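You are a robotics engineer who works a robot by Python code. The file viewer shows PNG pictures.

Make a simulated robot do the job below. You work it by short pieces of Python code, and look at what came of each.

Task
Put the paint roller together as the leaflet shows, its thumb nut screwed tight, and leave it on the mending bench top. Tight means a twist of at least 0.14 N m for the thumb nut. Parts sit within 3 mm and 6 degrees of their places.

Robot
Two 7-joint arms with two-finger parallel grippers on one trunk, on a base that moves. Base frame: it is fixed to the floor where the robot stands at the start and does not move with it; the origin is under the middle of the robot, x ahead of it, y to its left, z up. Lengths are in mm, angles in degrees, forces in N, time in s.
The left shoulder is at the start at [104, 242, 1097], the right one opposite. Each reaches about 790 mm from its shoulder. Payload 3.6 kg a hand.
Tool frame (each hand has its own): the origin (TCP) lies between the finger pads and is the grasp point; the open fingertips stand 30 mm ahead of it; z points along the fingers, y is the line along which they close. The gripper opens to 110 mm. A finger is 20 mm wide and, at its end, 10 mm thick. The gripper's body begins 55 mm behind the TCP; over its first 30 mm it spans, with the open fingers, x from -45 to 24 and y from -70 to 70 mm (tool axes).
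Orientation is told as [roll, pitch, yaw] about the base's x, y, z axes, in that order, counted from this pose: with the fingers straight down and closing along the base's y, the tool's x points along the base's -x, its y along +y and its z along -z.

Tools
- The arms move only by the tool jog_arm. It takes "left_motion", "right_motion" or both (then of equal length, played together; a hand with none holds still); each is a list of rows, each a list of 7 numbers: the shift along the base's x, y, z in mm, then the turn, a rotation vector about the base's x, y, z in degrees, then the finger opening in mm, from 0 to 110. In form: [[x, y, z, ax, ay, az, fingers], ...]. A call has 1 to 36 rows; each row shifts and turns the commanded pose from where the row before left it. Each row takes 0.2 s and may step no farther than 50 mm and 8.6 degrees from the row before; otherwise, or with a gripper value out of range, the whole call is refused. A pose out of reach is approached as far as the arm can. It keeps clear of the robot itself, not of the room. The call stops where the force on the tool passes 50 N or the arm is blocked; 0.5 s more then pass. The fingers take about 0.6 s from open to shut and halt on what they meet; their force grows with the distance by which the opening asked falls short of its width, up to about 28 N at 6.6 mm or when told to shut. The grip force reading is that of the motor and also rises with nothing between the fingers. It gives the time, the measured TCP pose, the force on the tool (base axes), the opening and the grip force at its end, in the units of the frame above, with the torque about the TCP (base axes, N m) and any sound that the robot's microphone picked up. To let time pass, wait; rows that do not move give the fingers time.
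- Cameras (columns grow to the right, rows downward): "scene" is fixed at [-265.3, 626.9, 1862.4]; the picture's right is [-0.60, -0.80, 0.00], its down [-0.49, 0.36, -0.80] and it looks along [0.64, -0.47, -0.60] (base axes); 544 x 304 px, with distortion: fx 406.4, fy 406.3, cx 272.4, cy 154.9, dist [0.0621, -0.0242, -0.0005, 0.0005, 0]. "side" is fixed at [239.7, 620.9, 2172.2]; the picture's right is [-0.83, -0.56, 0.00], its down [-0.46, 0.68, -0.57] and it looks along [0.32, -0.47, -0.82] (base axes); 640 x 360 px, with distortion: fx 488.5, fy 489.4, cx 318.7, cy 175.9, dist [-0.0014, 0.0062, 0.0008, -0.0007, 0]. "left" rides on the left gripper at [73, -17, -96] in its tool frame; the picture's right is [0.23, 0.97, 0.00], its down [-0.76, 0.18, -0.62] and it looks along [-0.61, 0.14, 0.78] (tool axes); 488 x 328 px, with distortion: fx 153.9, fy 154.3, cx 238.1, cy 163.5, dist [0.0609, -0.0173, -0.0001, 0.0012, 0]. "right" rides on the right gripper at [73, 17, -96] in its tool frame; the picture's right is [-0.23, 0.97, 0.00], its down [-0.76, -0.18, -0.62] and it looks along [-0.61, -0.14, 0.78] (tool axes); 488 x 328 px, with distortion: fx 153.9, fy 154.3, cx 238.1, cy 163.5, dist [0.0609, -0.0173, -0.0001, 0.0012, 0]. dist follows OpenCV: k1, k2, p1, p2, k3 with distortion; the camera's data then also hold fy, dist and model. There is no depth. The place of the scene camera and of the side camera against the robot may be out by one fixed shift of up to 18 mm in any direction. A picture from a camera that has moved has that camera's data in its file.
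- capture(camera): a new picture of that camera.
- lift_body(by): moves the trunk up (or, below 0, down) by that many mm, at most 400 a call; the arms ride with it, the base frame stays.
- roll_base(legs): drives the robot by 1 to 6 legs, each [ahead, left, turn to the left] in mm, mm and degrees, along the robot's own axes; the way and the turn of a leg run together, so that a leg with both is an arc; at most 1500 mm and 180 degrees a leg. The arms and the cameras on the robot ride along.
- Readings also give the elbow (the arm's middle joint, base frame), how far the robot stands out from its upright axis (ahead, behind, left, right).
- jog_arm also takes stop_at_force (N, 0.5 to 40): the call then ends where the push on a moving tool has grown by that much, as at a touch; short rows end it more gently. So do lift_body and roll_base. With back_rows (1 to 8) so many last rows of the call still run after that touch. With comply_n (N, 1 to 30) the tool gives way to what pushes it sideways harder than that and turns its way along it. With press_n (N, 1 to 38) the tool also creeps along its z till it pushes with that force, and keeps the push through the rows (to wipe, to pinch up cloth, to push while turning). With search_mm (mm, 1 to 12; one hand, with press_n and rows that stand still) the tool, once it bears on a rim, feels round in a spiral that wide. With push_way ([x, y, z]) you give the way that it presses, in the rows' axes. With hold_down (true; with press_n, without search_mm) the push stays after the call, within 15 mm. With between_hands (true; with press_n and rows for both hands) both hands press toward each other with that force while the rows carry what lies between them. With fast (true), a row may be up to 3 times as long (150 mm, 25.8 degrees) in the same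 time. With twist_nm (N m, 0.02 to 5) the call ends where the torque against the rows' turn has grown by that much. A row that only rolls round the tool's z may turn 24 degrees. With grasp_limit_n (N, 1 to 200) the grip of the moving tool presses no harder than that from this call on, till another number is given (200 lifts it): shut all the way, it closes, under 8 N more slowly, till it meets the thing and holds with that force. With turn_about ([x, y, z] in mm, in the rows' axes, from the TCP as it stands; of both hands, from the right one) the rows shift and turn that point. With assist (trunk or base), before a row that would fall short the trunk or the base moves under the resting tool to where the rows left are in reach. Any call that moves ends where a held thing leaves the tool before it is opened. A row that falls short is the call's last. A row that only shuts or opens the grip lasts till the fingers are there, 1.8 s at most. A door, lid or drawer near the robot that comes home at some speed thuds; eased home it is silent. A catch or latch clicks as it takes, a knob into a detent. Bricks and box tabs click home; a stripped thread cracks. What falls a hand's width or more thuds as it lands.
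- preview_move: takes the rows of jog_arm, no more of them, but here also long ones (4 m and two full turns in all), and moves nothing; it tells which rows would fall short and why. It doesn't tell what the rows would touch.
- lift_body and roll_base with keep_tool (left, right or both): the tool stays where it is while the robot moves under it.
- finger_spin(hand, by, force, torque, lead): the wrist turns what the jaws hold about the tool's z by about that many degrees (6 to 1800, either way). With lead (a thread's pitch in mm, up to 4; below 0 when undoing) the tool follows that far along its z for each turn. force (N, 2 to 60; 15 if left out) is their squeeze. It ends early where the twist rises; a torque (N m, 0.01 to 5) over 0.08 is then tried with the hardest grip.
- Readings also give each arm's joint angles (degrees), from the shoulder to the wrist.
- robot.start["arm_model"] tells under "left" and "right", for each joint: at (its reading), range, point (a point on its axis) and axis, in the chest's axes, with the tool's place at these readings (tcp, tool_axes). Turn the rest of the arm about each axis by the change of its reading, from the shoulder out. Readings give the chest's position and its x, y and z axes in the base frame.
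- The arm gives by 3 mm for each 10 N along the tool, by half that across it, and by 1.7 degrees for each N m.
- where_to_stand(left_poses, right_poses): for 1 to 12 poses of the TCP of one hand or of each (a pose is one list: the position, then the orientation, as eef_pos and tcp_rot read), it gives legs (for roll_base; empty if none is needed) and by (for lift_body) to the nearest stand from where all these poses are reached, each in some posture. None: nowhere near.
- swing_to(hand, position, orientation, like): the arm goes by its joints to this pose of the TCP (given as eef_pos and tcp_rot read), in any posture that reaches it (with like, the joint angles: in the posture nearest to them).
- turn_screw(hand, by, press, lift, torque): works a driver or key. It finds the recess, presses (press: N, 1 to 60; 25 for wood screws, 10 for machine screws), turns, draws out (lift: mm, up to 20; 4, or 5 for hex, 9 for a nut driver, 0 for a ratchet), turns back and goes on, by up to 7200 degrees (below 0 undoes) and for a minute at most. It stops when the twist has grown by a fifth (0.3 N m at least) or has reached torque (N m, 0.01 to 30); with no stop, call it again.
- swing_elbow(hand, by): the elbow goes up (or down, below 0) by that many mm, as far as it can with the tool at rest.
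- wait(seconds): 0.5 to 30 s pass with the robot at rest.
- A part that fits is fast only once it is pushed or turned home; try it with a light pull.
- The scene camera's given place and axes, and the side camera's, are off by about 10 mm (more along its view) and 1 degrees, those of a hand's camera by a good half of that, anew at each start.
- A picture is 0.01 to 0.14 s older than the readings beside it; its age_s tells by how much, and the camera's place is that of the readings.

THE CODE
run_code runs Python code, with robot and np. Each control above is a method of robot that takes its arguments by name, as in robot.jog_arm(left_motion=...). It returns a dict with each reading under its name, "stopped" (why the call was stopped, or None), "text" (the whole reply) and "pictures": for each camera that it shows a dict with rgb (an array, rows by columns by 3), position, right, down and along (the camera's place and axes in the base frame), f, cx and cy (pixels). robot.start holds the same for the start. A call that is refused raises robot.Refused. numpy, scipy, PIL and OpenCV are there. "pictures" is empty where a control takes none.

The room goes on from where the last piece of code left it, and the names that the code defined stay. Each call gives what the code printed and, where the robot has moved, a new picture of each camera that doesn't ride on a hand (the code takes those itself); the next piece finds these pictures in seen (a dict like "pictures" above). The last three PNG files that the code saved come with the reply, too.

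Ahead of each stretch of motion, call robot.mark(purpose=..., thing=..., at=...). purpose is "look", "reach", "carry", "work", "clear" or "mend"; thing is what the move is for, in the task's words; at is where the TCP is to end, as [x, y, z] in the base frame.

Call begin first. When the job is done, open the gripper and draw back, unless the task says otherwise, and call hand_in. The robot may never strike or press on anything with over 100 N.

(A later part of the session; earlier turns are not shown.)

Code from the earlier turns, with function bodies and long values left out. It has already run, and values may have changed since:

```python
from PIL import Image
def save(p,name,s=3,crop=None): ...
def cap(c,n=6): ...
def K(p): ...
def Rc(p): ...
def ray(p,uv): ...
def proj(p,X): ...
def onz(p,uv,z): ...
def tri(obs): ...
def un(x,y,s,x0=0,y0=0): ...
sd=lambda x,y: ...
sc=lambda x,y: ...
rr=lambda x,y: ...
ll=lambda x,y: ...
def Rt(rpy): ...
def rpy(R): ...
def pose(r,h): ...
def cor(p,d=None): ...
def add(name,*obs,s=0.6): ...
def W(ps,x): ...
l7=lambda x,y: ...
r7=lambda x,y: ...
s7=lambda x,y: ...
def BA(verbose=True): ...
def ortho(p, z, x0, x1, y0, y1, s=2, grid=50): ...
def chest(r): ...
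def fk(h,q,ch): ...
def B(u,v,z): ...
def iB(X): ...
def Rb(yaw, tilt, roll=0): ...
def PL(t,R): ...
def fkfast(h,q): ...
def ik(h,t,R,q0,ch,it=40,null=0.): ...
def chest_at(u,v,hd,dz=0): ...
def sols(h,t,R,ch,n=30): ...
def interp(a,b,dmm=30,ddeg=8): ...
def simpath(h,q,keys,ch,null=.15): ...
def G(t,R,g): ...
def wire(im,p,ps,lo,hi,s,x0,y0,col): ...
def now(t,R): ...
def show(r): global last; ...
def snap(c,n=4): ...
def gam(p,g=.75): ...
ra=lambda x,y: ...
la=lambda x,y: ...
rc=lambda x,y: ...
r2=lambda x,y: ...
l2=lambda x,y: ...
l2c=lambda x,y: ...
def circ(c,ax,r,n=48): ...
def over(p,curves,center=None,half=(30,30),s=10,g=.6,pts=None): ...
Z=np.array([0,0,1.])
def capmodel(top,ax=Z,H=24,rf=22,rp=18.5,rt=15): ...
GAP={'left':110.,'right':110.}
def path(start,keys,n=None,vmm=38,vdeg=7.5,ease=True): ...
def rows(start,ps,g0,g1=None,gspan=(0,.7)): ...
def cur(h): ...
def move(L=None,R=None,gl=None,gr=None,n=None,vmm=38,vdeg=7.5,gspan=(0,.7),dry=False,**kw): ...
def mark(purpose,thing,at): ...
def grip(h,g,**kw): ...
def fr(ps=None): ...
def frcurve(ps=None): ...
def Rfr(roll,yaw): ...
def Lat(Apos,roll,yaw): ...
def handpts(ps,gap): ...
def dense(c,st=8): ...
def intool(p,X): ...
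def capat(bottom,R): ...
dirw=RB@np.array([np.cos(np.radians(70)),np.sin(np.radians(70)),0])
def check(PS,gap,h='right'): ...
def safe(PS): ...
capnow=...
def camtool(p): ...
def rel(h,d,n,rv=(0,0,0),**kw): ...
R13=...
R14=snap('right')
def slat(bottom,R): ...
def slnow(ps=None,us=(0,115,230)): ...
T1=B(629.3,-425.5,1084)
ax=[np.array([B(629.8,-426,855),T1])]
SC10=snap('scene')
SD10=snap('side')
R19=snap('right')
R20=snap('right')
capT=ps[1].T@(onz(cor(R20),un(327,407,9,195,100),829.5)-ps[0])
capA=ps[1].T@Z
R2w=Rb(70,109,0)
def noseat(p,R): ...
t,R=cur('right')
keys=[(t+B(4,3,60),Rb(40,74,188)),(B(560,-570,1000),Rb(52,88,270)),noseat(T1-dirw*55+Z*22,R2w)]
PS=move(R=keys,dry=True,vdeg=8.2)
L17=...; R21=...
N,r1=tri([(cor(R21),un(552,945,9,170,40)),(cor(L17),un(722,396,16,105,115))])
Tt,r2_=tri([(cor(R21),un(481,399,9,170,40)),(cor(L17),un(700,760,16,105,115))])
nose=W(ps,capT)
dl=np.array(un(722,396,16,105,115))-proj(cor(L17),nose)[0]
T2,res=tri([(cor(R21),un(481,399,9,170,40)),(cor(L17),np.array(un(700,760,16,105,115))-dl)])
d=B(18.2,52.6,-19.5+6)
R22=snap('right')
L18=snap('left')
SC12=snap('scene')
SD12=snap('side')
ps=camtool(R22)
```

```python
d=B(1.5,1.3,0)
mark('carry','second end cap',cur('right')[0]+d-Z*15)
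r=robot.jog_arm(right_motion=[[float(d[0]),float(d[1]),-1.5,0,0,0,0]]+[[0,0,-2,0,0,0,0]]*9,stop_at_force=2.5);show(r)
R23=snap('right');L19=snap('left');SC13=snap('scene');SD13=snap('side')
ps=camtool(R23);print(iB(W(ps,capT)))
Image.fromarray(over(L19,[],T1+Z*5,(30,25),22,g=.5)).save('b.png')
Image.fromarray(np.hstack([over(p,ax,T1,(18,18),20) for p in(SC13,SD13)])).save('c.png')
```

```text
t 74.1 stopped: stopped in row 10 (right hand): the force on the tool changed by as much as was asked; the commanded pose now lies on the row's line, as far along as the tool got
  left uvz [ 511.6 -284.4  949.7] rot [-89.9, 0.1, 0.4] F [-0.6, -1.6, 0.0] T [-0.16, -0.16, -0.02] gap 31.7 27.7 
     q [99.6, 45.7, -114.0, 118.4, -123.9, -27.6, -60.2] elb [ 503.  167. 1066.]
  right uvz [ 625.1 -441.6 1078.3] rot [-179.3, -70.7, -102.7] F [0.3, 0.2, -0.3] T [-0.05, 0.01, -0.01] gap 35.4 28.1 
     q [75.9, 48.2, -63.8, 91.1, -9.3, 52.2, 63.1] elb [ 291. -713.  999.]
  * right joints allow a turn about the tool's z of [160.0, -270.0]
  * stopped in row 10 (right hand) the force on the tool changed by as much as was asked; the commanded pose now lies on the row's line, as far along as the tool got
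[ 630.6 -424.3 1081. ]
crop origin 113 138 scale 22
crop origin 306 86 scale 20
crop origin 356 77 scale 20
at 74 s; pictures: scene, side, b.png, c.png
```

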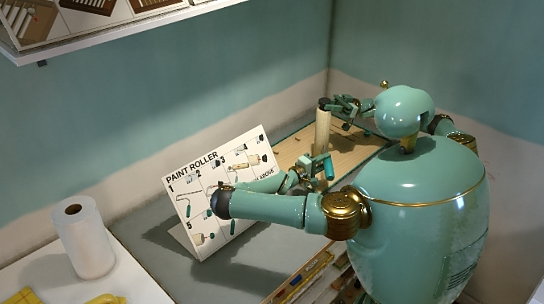

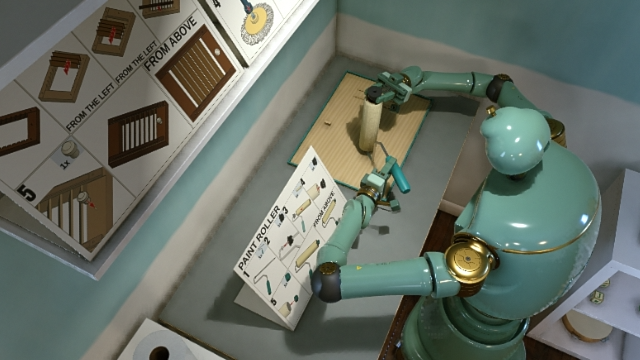

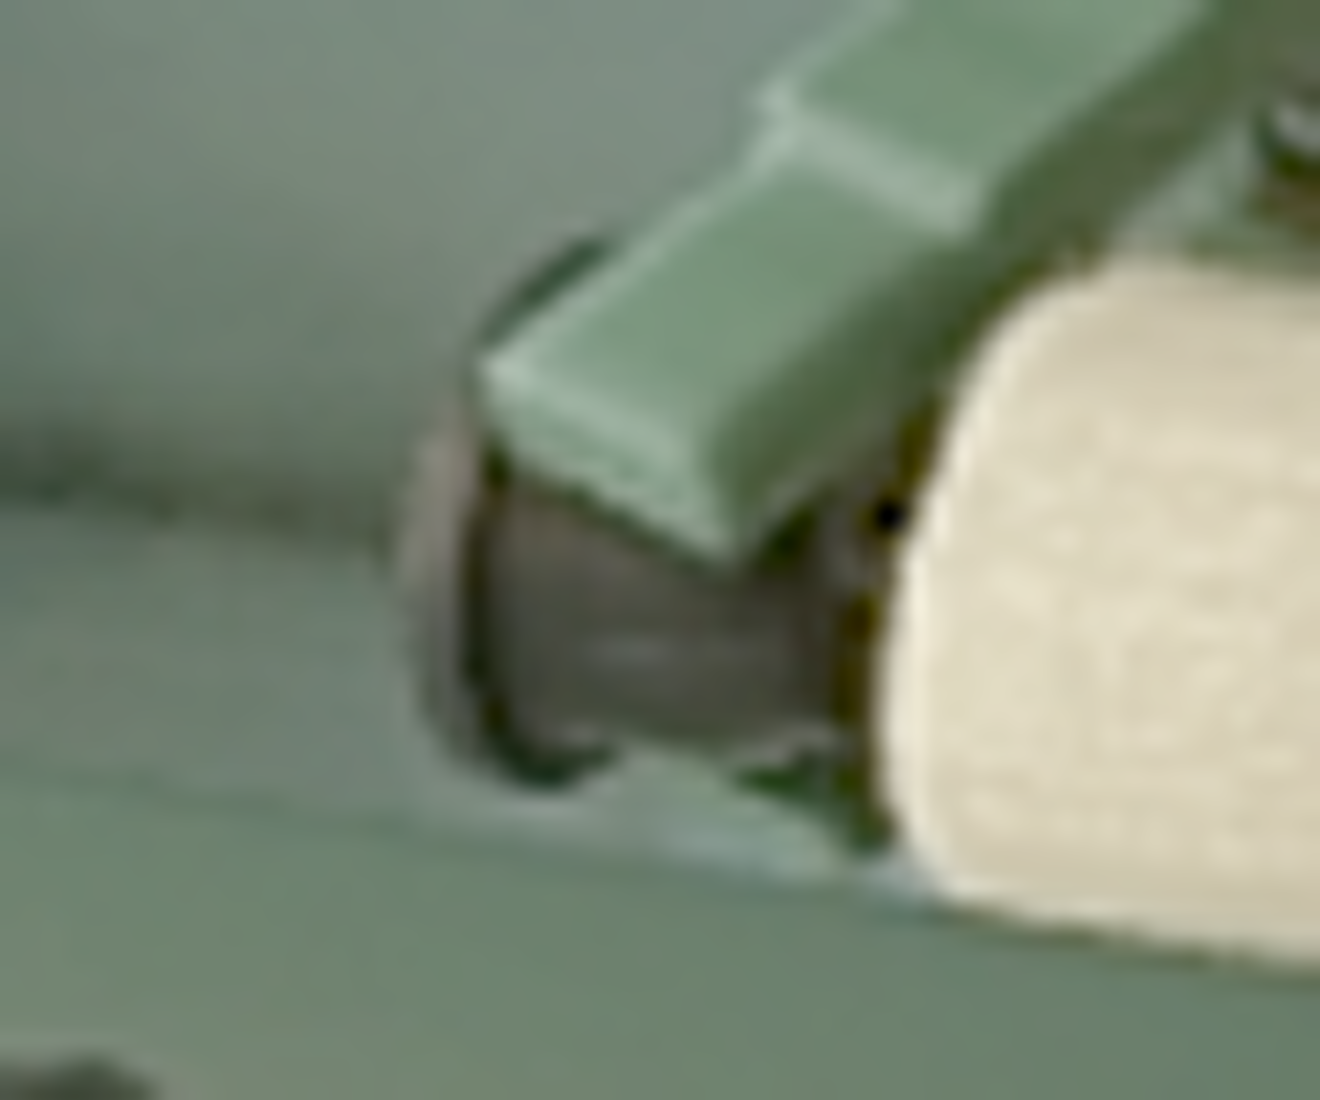

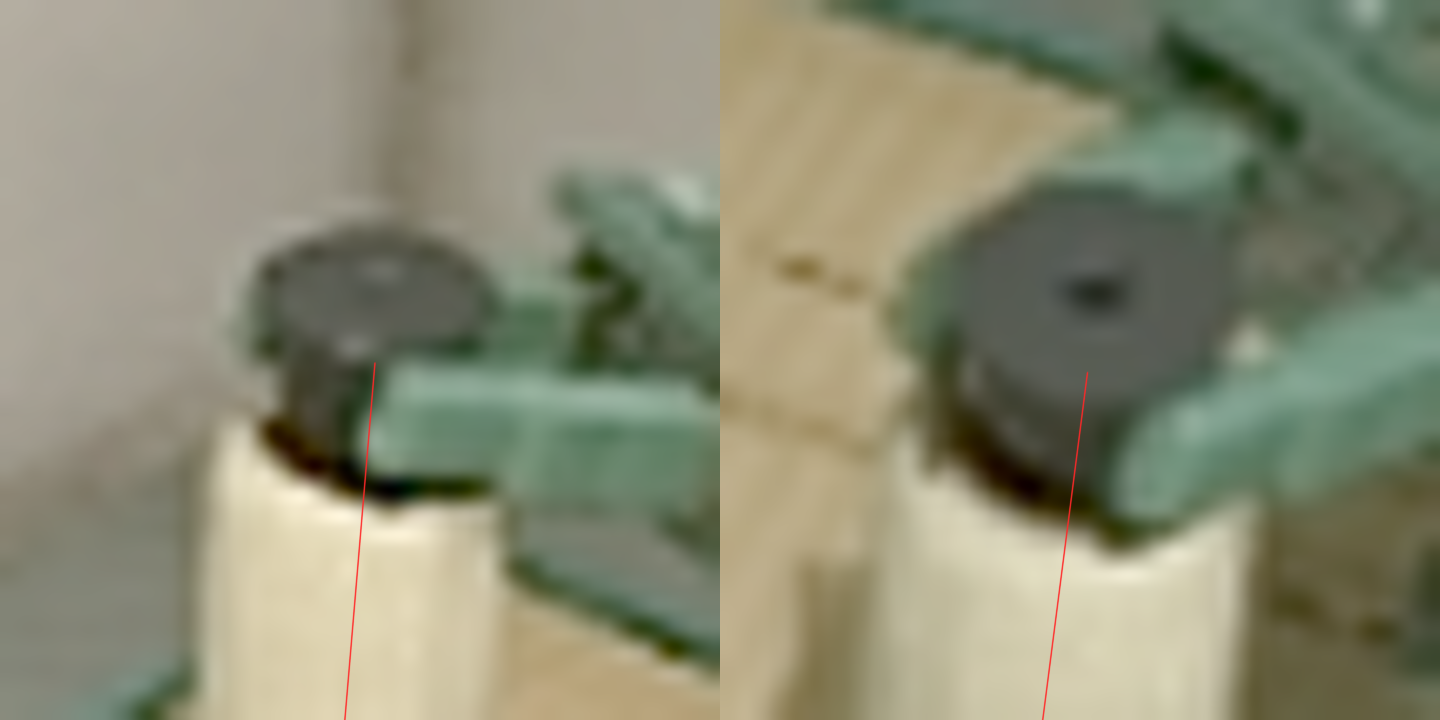

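```python
mark('work','second end cap',cur('right')[0])
r=grip('right',64);print([l for l in r['text'].split('\n') if 'sound' in l or 'hear' in l])
R24=snap('right');L20=snap('left');SC14=snap('scene');SD14=snap('side')
Image.fromarray(over(L20,[],T1+Z*5,(30,25),22,g=.5)).save('b.png')
Image.fromarray(np.hstack([over(p,[],T1,(18,18),20) for p in(SC14,SD14)])).save('c.png')
save(gam(R24),'a.png',3)
```

```text
t 74.8 stopped: None
  left uvz [ 511.6 -284.5  949.8] rot [-89.9, 0.1, 0.4] F [-0.3, -0.7, -1.8] T [-0.11, -0.19, 0.01] gap 31.7 28.3 
     q [99.6, 45.7, -114.0, 118.5, -123.9, -27.6, -60.3] elb [ 503.  167. 1066.]
  right uvz [ 625.1 -441.9 1077.9] rot [-179.5, -70.8, -102.4] F [-0.2, 0.8, -0.5] T [0.04, 0.0, -0.01] gap 64.3 0.1 
     q [75.9, 48.2, -63.8, 91.1, -9.4, 52.3, 63.0] elb [ 291. -711. 1000.]
  * right joints allow a turn about the tool's z of [160.0, -270.0]
[]
crop origin 113 138 scale 22
crop origin 306 86 scale 20
crop origin 356 77 scale 20
at 75 s; pictures: scene, side, b.png, c.png, a.png
```

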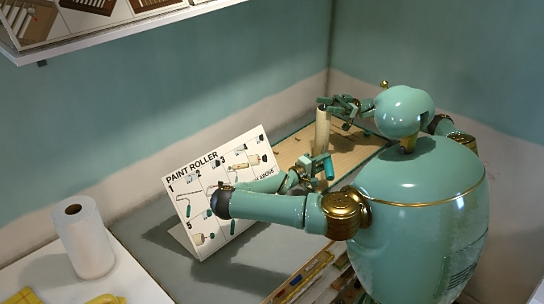

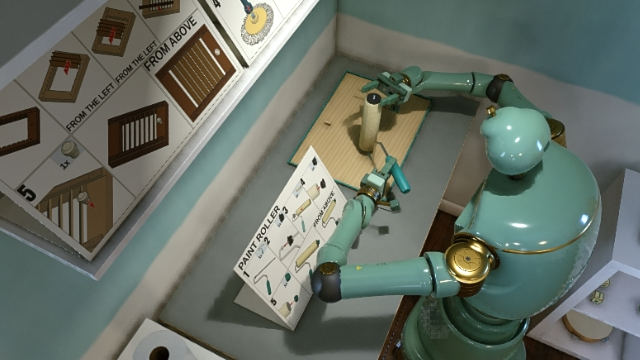

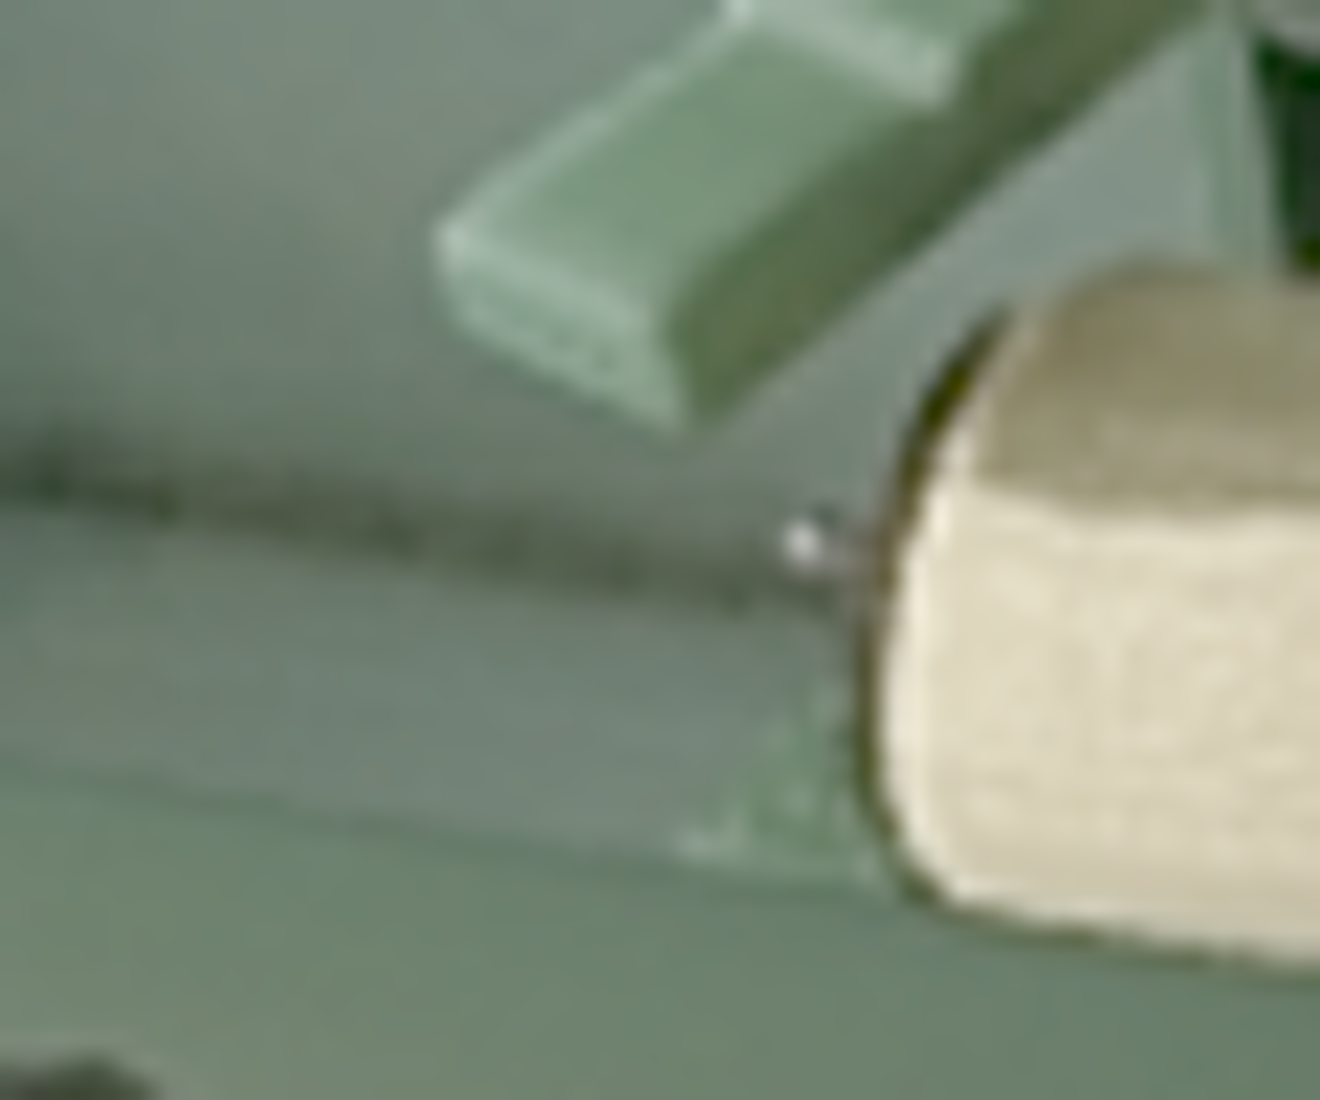

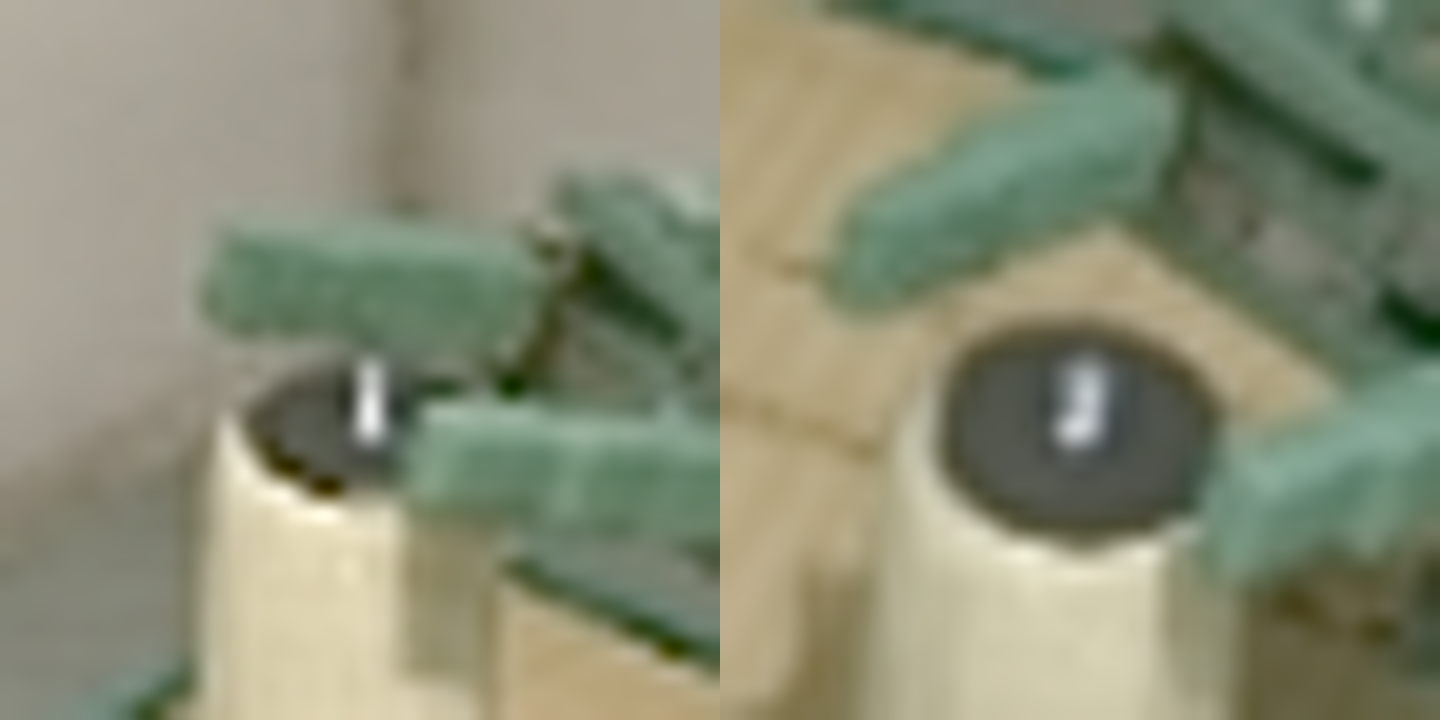

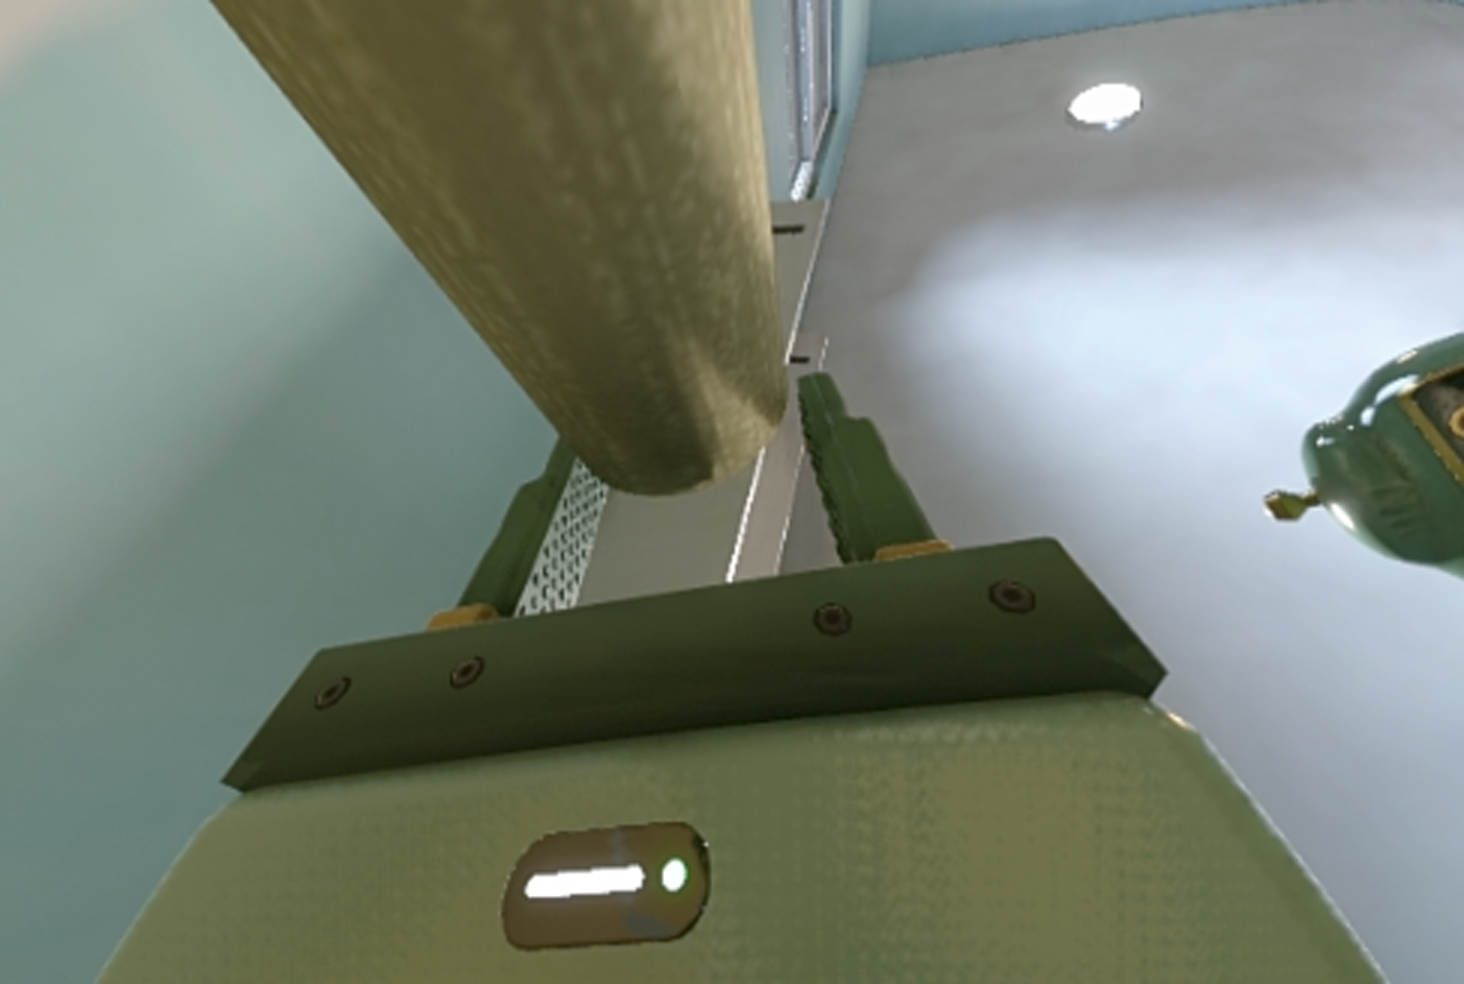

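```python
nt,res=tri([(cor(SD10),un(1350-800,228,10,349,72)),(cor(SC10),un(662,447,10,301,88)),(cor(R13),un(857,920,5,114,0))]);print(iB(nt),res)
def nutmodel(top,ax=Z,r=13,H=16): return [circ(top,ax,r),circ(top-ax*H,ax,r)]
nt=np.r_[nt[:2],821.5]
Image.fromarray(np.vstack([np.hstack([over(p,nutmodel(nt),nt,(18,18),18) for p in (SD14,SC14)]),np.hstack([over(p,nutmodel(nt),nt,(18,18),18) for p in (R19,R14)])])).save('a.png')
save(gam(R19),'b.png',3)
```

```text
[ 603.8 -728.4  815.9] [0.4, 2.9, 2.5]
crop origin 386 75 scale 18
crop origin 348 114 scale 18
crop origin 416 113 scale 18
crop origin 282 205 scale 18
at 75 s; pictures: a.png, b.png
```

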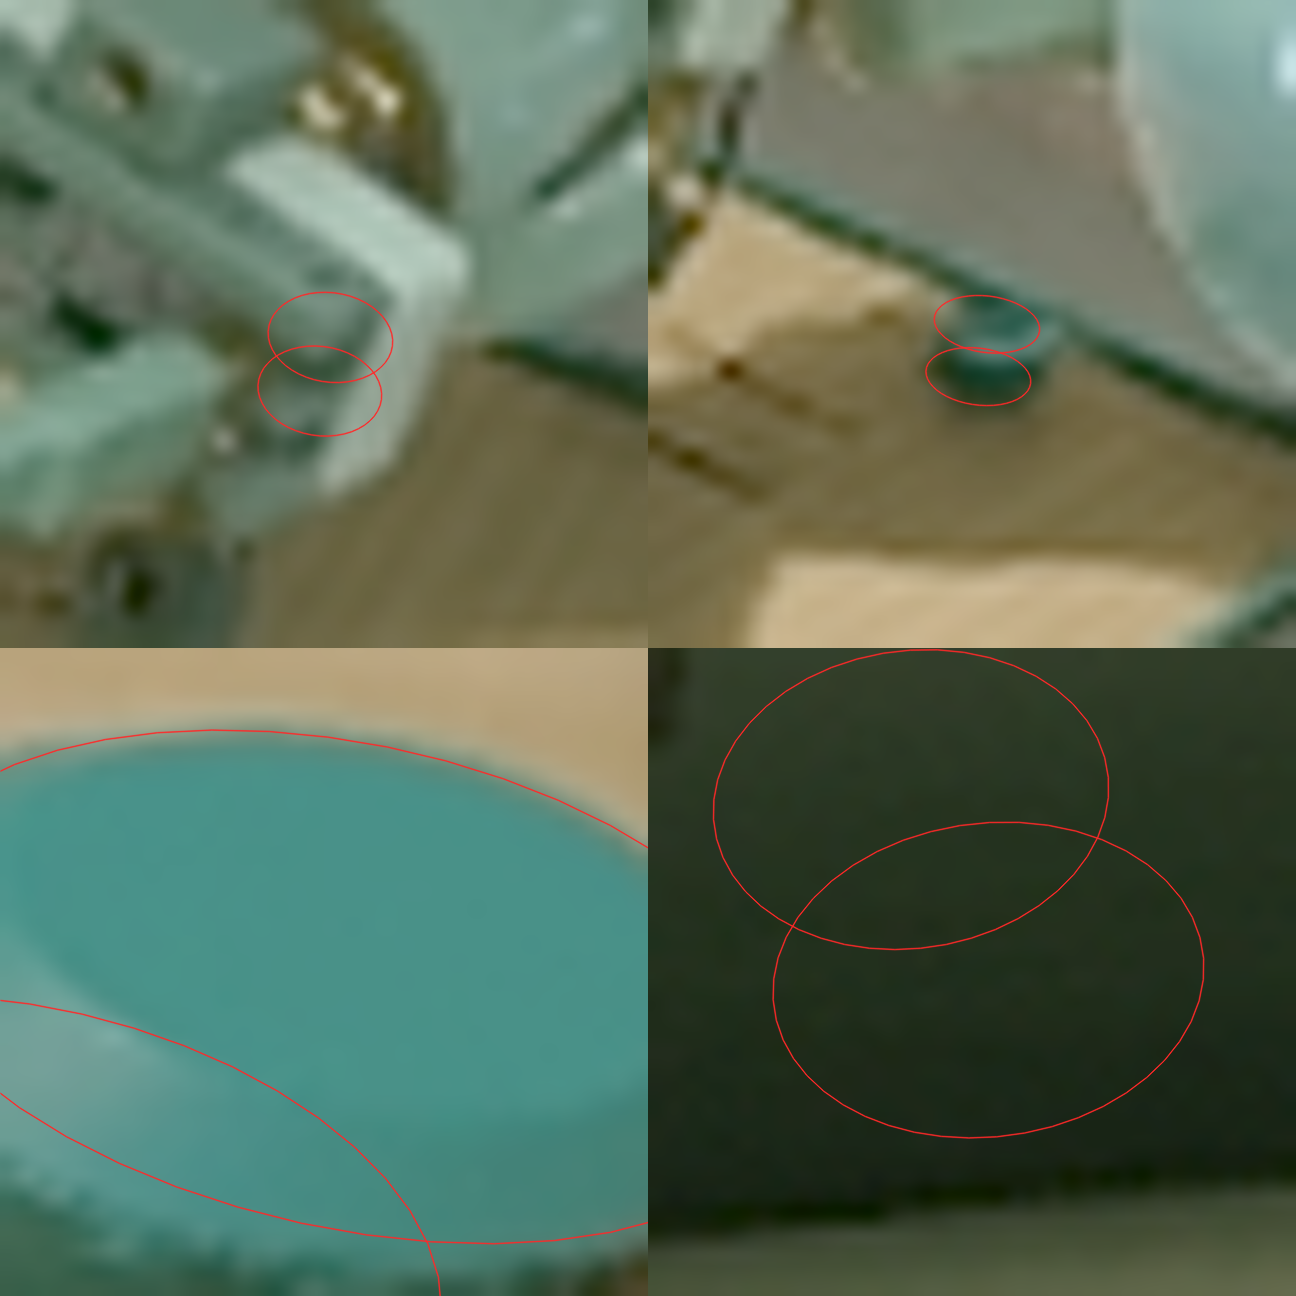

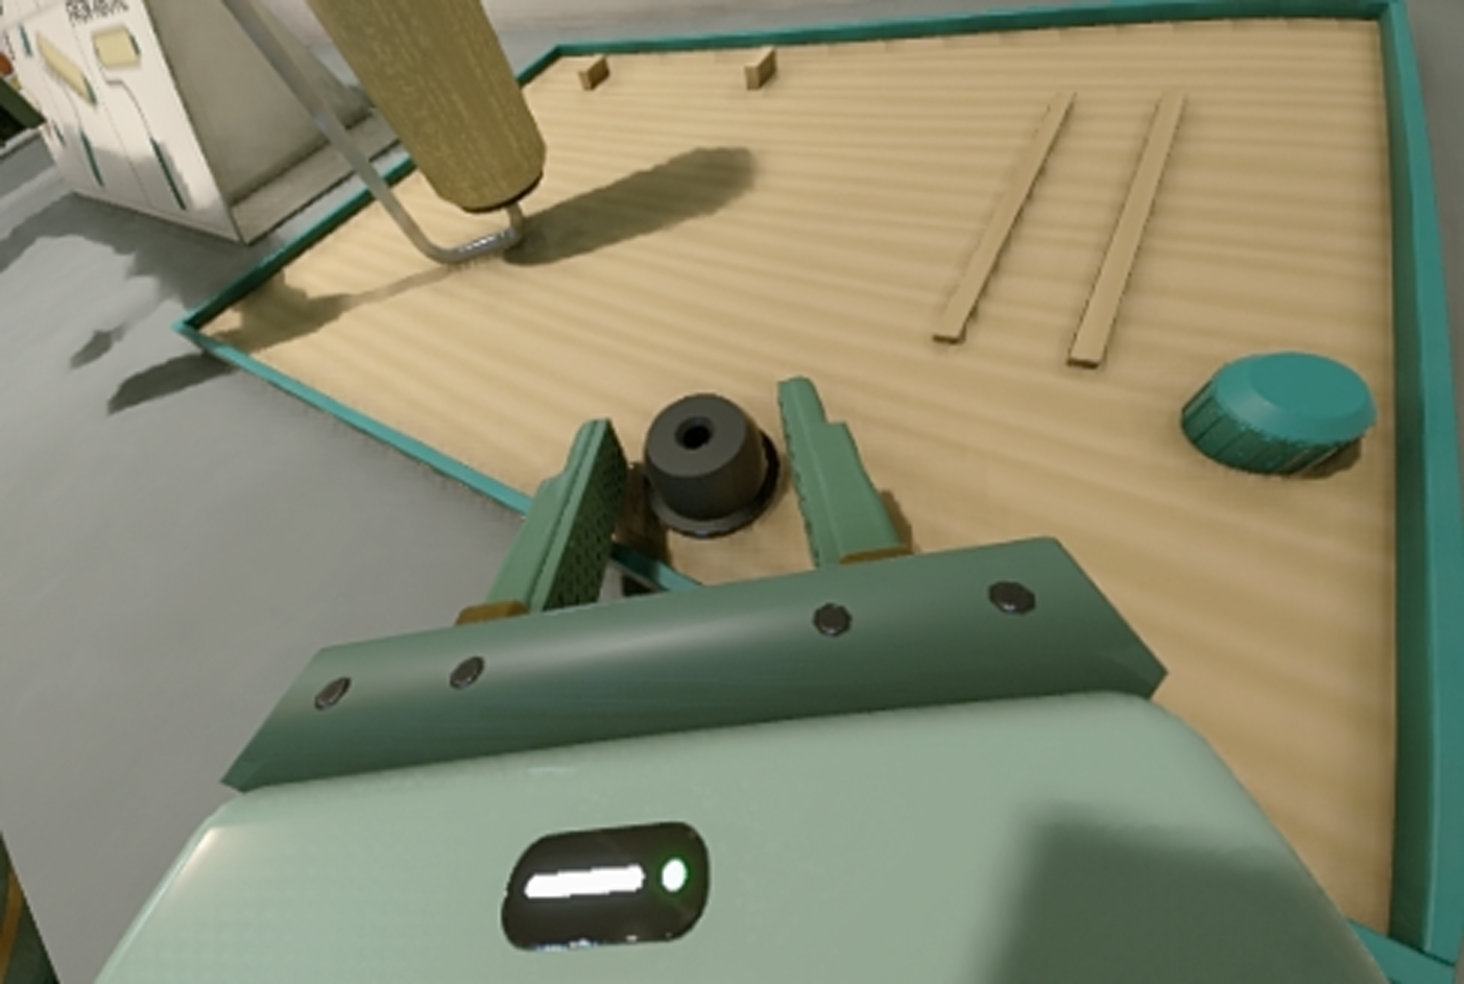

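```python
print('rim',[iB(onz(cor(R19),un(*uv,3),805.5)) for uv in [(1390,300),(1393,450),(1394,600)]])
nt=B(603,-729,821.5)
Rn_=Rb(0,0,115);print('camera dir',np.degrees(np.arctan2(*iB(Rn_[:,0])[[1,0]])))
t,R=cur('right')
gn=np.r_[nt[:2],805.5+4+30]
keys=[(t-dirw*48+Z*3,Rb(70,103,354)),(B(605,-585,1030),Rb(50,62,280)),(B(603,-690,935),Rb(20,20,180)),(gn+Z*38,Rn_)]
PS=move(R=keys,dry=True,vdeg=8.2);check(PS,60)
```

```text
rim [array([ 664.4, -754. ,  805.5]), array([ 608.6, -754. ,  805.5]), array([ 567. , -753.9,  805.5])]
camera dir 65.0
30 rows; every row is in reach
[ 617. -464. 1080.] hand-frame 39 arm-frame 98 low 954 vmin -583 [ 78.  52. -65.  91. -12.  56.  63.] [ 278. -722. 1012.]
[ 608. -491. 1081.] hand-frame 52 arm-frame 129 low 962 vmin -611 [ 80.  56. -66.  90. -17.  60.  62.] [ 264. -734. 1027.]
[ 606. -506. 1080.] hand-frame 60 arm-frame 145 low 970 vmin -624 [ 83.  57. -67.  88. -23.  63.  59.] [ 260. -738. 1037.]
[ 605. -519. 1077.] hand-frame 69 arm-frame 158 low 979 vmin -637 [ 85.  58. -68.  87. -29.  66.  56.] [ 256. -741. 1046.]
[ 604. -530. 1073.] hand-frame 78 arm-frame 169 low 988 vmin -648 [ 87.  59. -69.  86. -34.  68.  53.] [ 253. -744. 1053.]
[ 604. -539. 1069.] hand-frame 87 arm-frame 177 low 997 vmin -665 [ 89.  60. -69.  86. -39.  69.  50.] [ 250. -746. 1059.]
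[ 604. -547. 1063.] hand-frame 94 arm-frame 183 low 1003 vmin -680 [ 90.  61. -70.  86. -43.  68.  47.] [ 246. -748. 1065.]
[ 604. -554. 1057.] hand-frame 98 arm-frame 187 low 1009 vmin -692 [ 92.  62. -71.  87. -48.  68.  44.] [ 241. -750. 1069.]
[ 605. -560. 1051.] hand-frame 102 arm-frame 191 low 1005 vmin -703 [ 93.  64. -72.  89. -52.  66.  42.] [ 236. -752. 1073.]
[ 605. -567. 1044.] hand-frame 106 arm-frame 194 low 996 vmin -711 [ 94.  65. -73.  91. -57.  64.  40.] [ 230. -755. 1076.]
[ 605. -575. 1037.] hand-frame 112 arm-frame 197 low 988 vmin -719 [ 94.  66. -73.  93. -61.  61.  38.] [ 223. -757. 1079.]
[ 605. -584. 1031.] hand-frame 118 arm-frame 201 low 981 vmin -725 [ 95.  68. -74.  95. -65.  58.  36.] [ 215. -759. 1081.]
[ 605. -593. 1024.] hand-frame 123 arm-frame 207 low 974 vmin -729 [ 96.  67. -75.  93. -69.  63.  29.] [ 220. -758. 1084.]
[ 605. -603. 1017.] hand-frame 130 arm-frame 213 low 967 vmin -731 [ 98.  66. -76.  90. -73.  69.  21.] [ 227. -756. 1087.]
[ 604. -614. 1009.] hand-frame 138 arm-frame 219 low 958 vmin -731 [100.  64. -78.  87. -77.  75.  13.] [ 234. -754. 1091.]
[ 604. -624. 1001.] hand-frame 146 arm-frame 223 low 950 vmin -732 [102.  63. -80.  85. -81.  79.   5.] [ 240. -752. 1094.]
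[ 604. -634.  992.] hand-frame 156 arm-frame 227 low 942 vmin -739 [103.  62. -82.  83. -85.  82.  -2.] [ 245. -750. 1098.]
[ 604. -645.  982.] hand-frame 167 arm-frame 231 low 934 vmin -745 [105.  62. -84.  82. -89.  85.  -9.] [ 249. -748. 1101.]
[ 603. -655.  973.] hand-frame 178 arm-frame 233 low 927 vmin -749 [106.  61. -86.  81. -93.  86. -15.] [ 252. -747. 1104.]
[ 603. -664.  963.] hand-frame 188 arm-frame 235 low 920 vmin -751 [107.  60. -88.  81. -97.  87. -20.] [ 254. -746. 1106.]
[ 603. -674.  954.] hand-frame 198 arm-frame 236 low 914 vmin -755 [ 108.   60.  -90.   82. -101.   86.  -25.] [ 255. -745. 1107.]
[ 603. -682.  944.] hand-frame 206 arm-frame 236 low 908 vmin -758 [ 108.   60.  -92.   83. -105.   85.  -29.] [ 255. -745. 1108.]
[ 603. -690.  935.] hand-frame 214 arm-frame 236 low 903 vmin -760 [ 109.   60.  -94.   85. -109.   84.  -32.] [ 255. -746. 1109.]
[ 603. -697.  926.] hand-frame 222 arm-frame 242 low 893 vmin -767 [ 109.   58.  -96.   81. -108.   87.  -43.] [ 264. -741. 1110.]
[ 603. -704.  917.] hand-frame 221 arm-frame 247 low 884 vmin -773 [ 109.   56.  -98.   77. -108.   89.  -54.] [ 274. -736. 1111.]
[ 603. -711.  907.] hand-frame 219 arm-frame 251 low 875 vmin -776 [ 110.   54. -100.   73. -108.   92.  -64.] [ 285. -731. 1111.]
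[ 603. -717.  898.] hand-frame 217 arm-frame 253 low 866 vmin -777 [ 110.   52. -102.   69. -108.   94.  -73.] [ 295. -725. 1112.]
[ 603. -723.  888.] hand-frame 216 arm-frame 255 low 857 vmin -776 [ 110.   50. -105.   66. -109.   95.  -83.] [ 306. -718. 1111.]
[ 603. -727.  881.] hand-frame 212 arm-frame 256 low 851 vmin -775 [ 110.   48. -106.   63. -109.   96.  -89.] [ 313. -713. 1111.]
[ 603. -729.  878.] hand-frame 210 arm-frame 256 low 848 vmin -773 [ 110.   47. -107.   62. -110.   97.  -92.] [ 317. -710. 1110.]
at 75 s; pictures: scene, side
```

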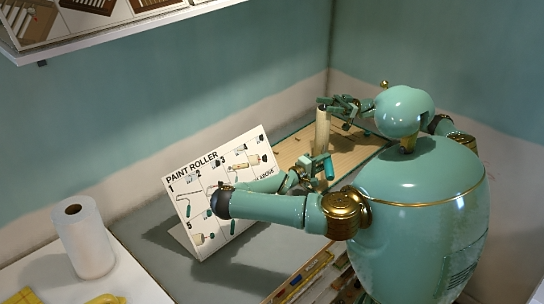

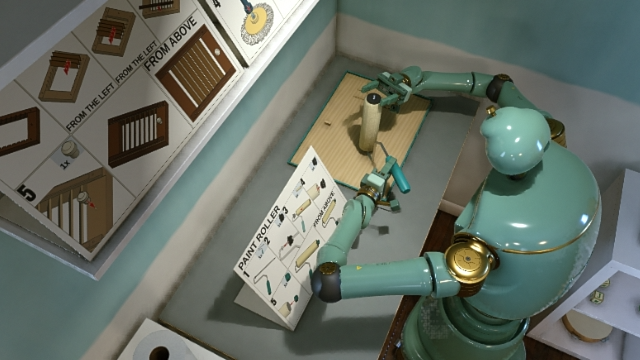

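```python
mark('reach','thumb nut',gn)
move(R=keys,vdeg=8.2,gr=44,gspan=(.3,.8))
R25=snap('right');SD15=snap('side');SC15=snap('scene')
Image.fromarray(over(R25,nutmodel(nt,r=14),(238,135),(50,45),14)).save('a.png')
Image.fromarray(np.hstack([over(p,nutmodel(nt,r=14),nt,(18,18),20) for p in(SC15,SD15)])).save('c.png')
```

```text
t 81.2 stopped: None
  left uvz [ 511.6 -284.4  949.7] rot [-89.9, 0.1, 0.3] F [1.4, 1.2, -0.8] T [-0.11, -0.2, 0.04] gap 31.7 28.1 
     q [100.1, 46.0, -113.8, 119.0, -123.8, -27.1, -60.3] elb [ 504.  169. 1062.]
  right uvz [ 601.7 -728.   876. ] rot [-0.2, -0.1, -106.7] F [-0.4, 0.4, 0.1] T [-0.05, 0.0, -0.01] gap 44.0 0.1 
     q [110.4, 47.4, -107.7, 63.2, -109.5, 96.8, -91.9] elb [ 317. -709. 1108.]
  * right joints allow a turn about the tool's z of [270.0, -80.0]
  miss right [-1.3  1.  -1.5] deg 0.2
crop origin 188 90 scale 14
crop origin 349 114 scale 20
crop origin 386 75 scale 20
at 81 s; pictures: scene, side, a.png, c.png
```

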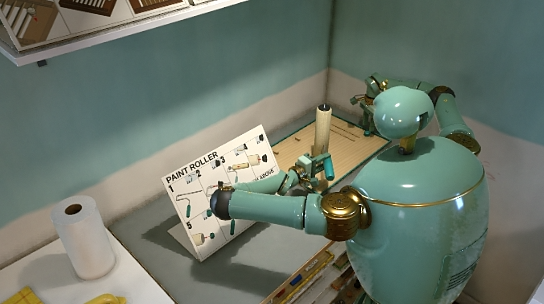

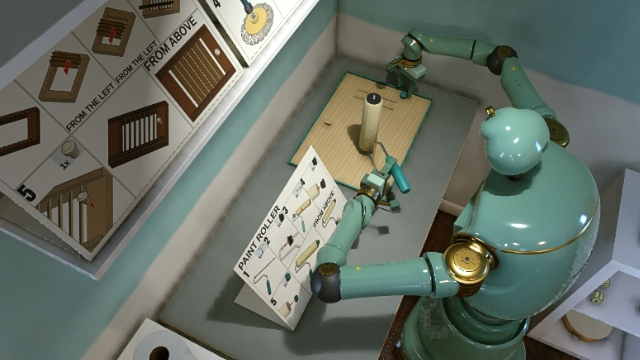

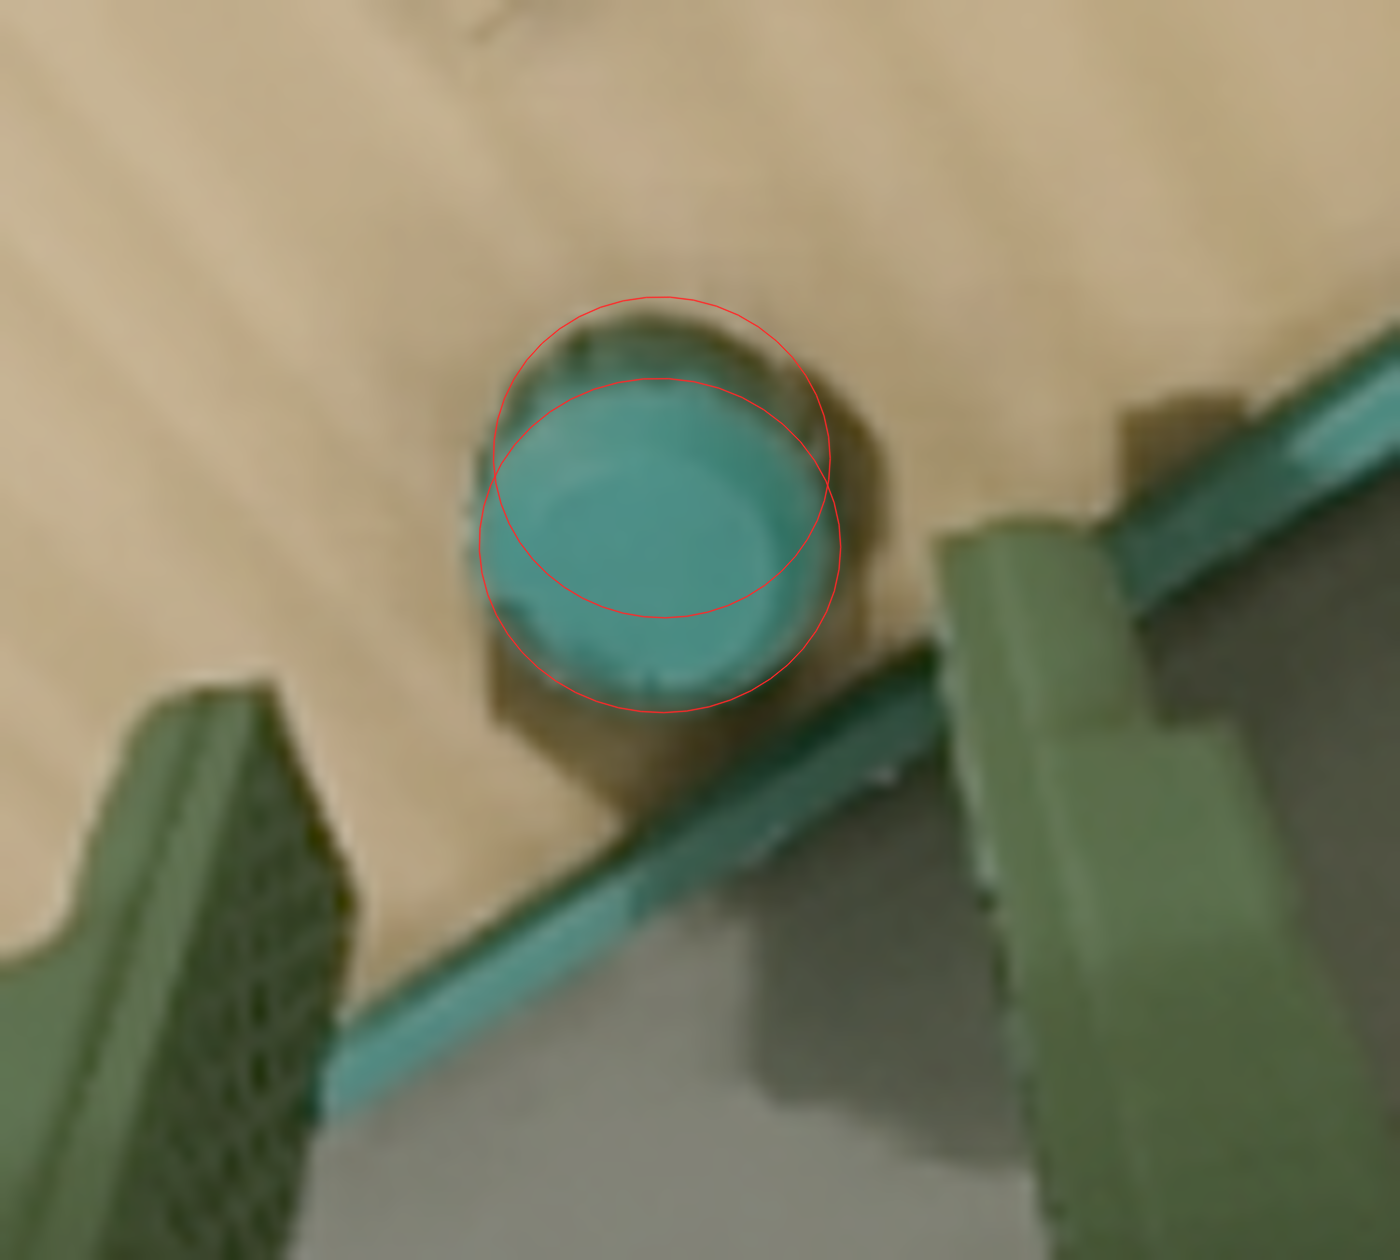

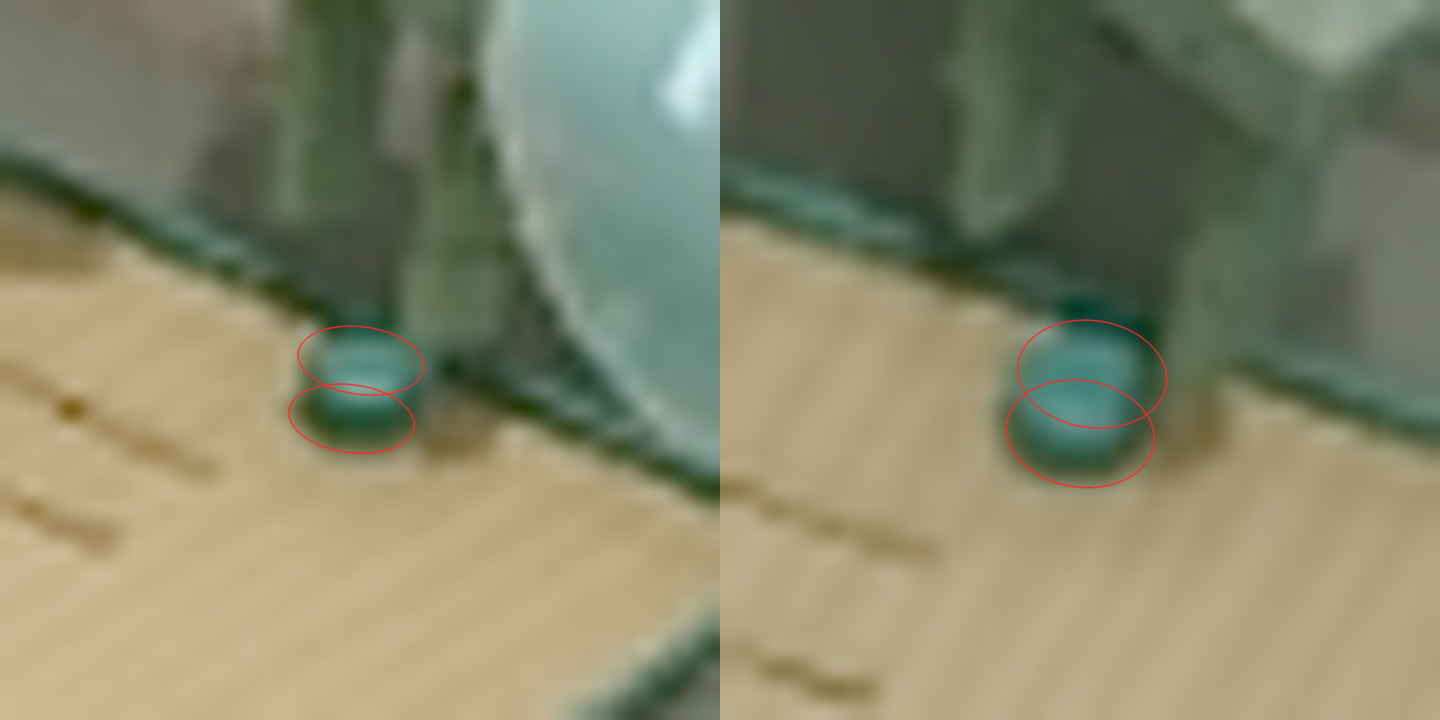

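```python
n1=onz(cor(R25),un(648,568,14,188,90),822.5);n0=onz(cor(R25),un(648,475,14,188,90),805.5);print(iB(n1),iB(n0),iB(camtool(R25)[0]))
nc=(n1+n0)/2
d=np.r_[nc[:2],805.5+3+30]-camtool(R25)[0];d[2]=838.5-(camtool(R25)[0][2]+cur('right')[0][2]+877.5)/3;print(iB(d))
mark('reach','thumb nut',cur('right')[0]+d)
GAP['right']=40
r=rel('right',d,4)
R26=snap('right');ps=camtool(R26)
def nut2(ps,zb=33,off=(0,0)): return [circ(W(ps,(off[0],off[1],zb)),ps[1][:,2],14),circ(W(ps,(off[0],off[1],zb-13)),ps[1][:,2],14),circ(W(ps,(off[0],off[1],zb-17)),ps[1][:,2],10)]
def fing(ps,g): return [np.array([W(ps,(x,s*g/2,z)) for x,z in [(10,0),(10,30),(-10,30),(-10,0)]]) for s in(-1,1)]
Image.fromarray(over(R26,nut2(ps)+fing(ps,40),(235,150),(40,35),18)).save('a.png')
```

```text
[ 601.9 -729.   822.5] [ 601.6 -729.   805.5] [ 601.2 -729.7  878.2]
[  0.5   0.7 -38.7]
t 82.3 stopped: None
  left uvz [ 511.6 -284.4  949.8] rot [-89.9, 0.1, 0.3] F [0.2, 0.0, -1.7] T [-0.13, -0.18, 0.0] gap 31.7 27.9 
     q [100.1, 46.0, -113.8, 119.0, -123.8, -27.1, -60.3] elb [ 504.  169. 1066.]
  right uvz [ 602.3 -728.2  839. ] rot [-0.3, -0.1, -106.8] F [-0.7, 0.0, 0.4] T [-0.02, -0.02, 0.0] gap 40.0 0.1 
     q [105.4, 46.5, -106.7, 61.5, -108.8, 92.1, -90.3] elb [ 321. -710. 1091.]
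  * right joints allow a turn about the tool's z of [270.0, -80.0]
crop origin 195 115 scale 18
at 82 s; pictures: scene, side, a.png
```

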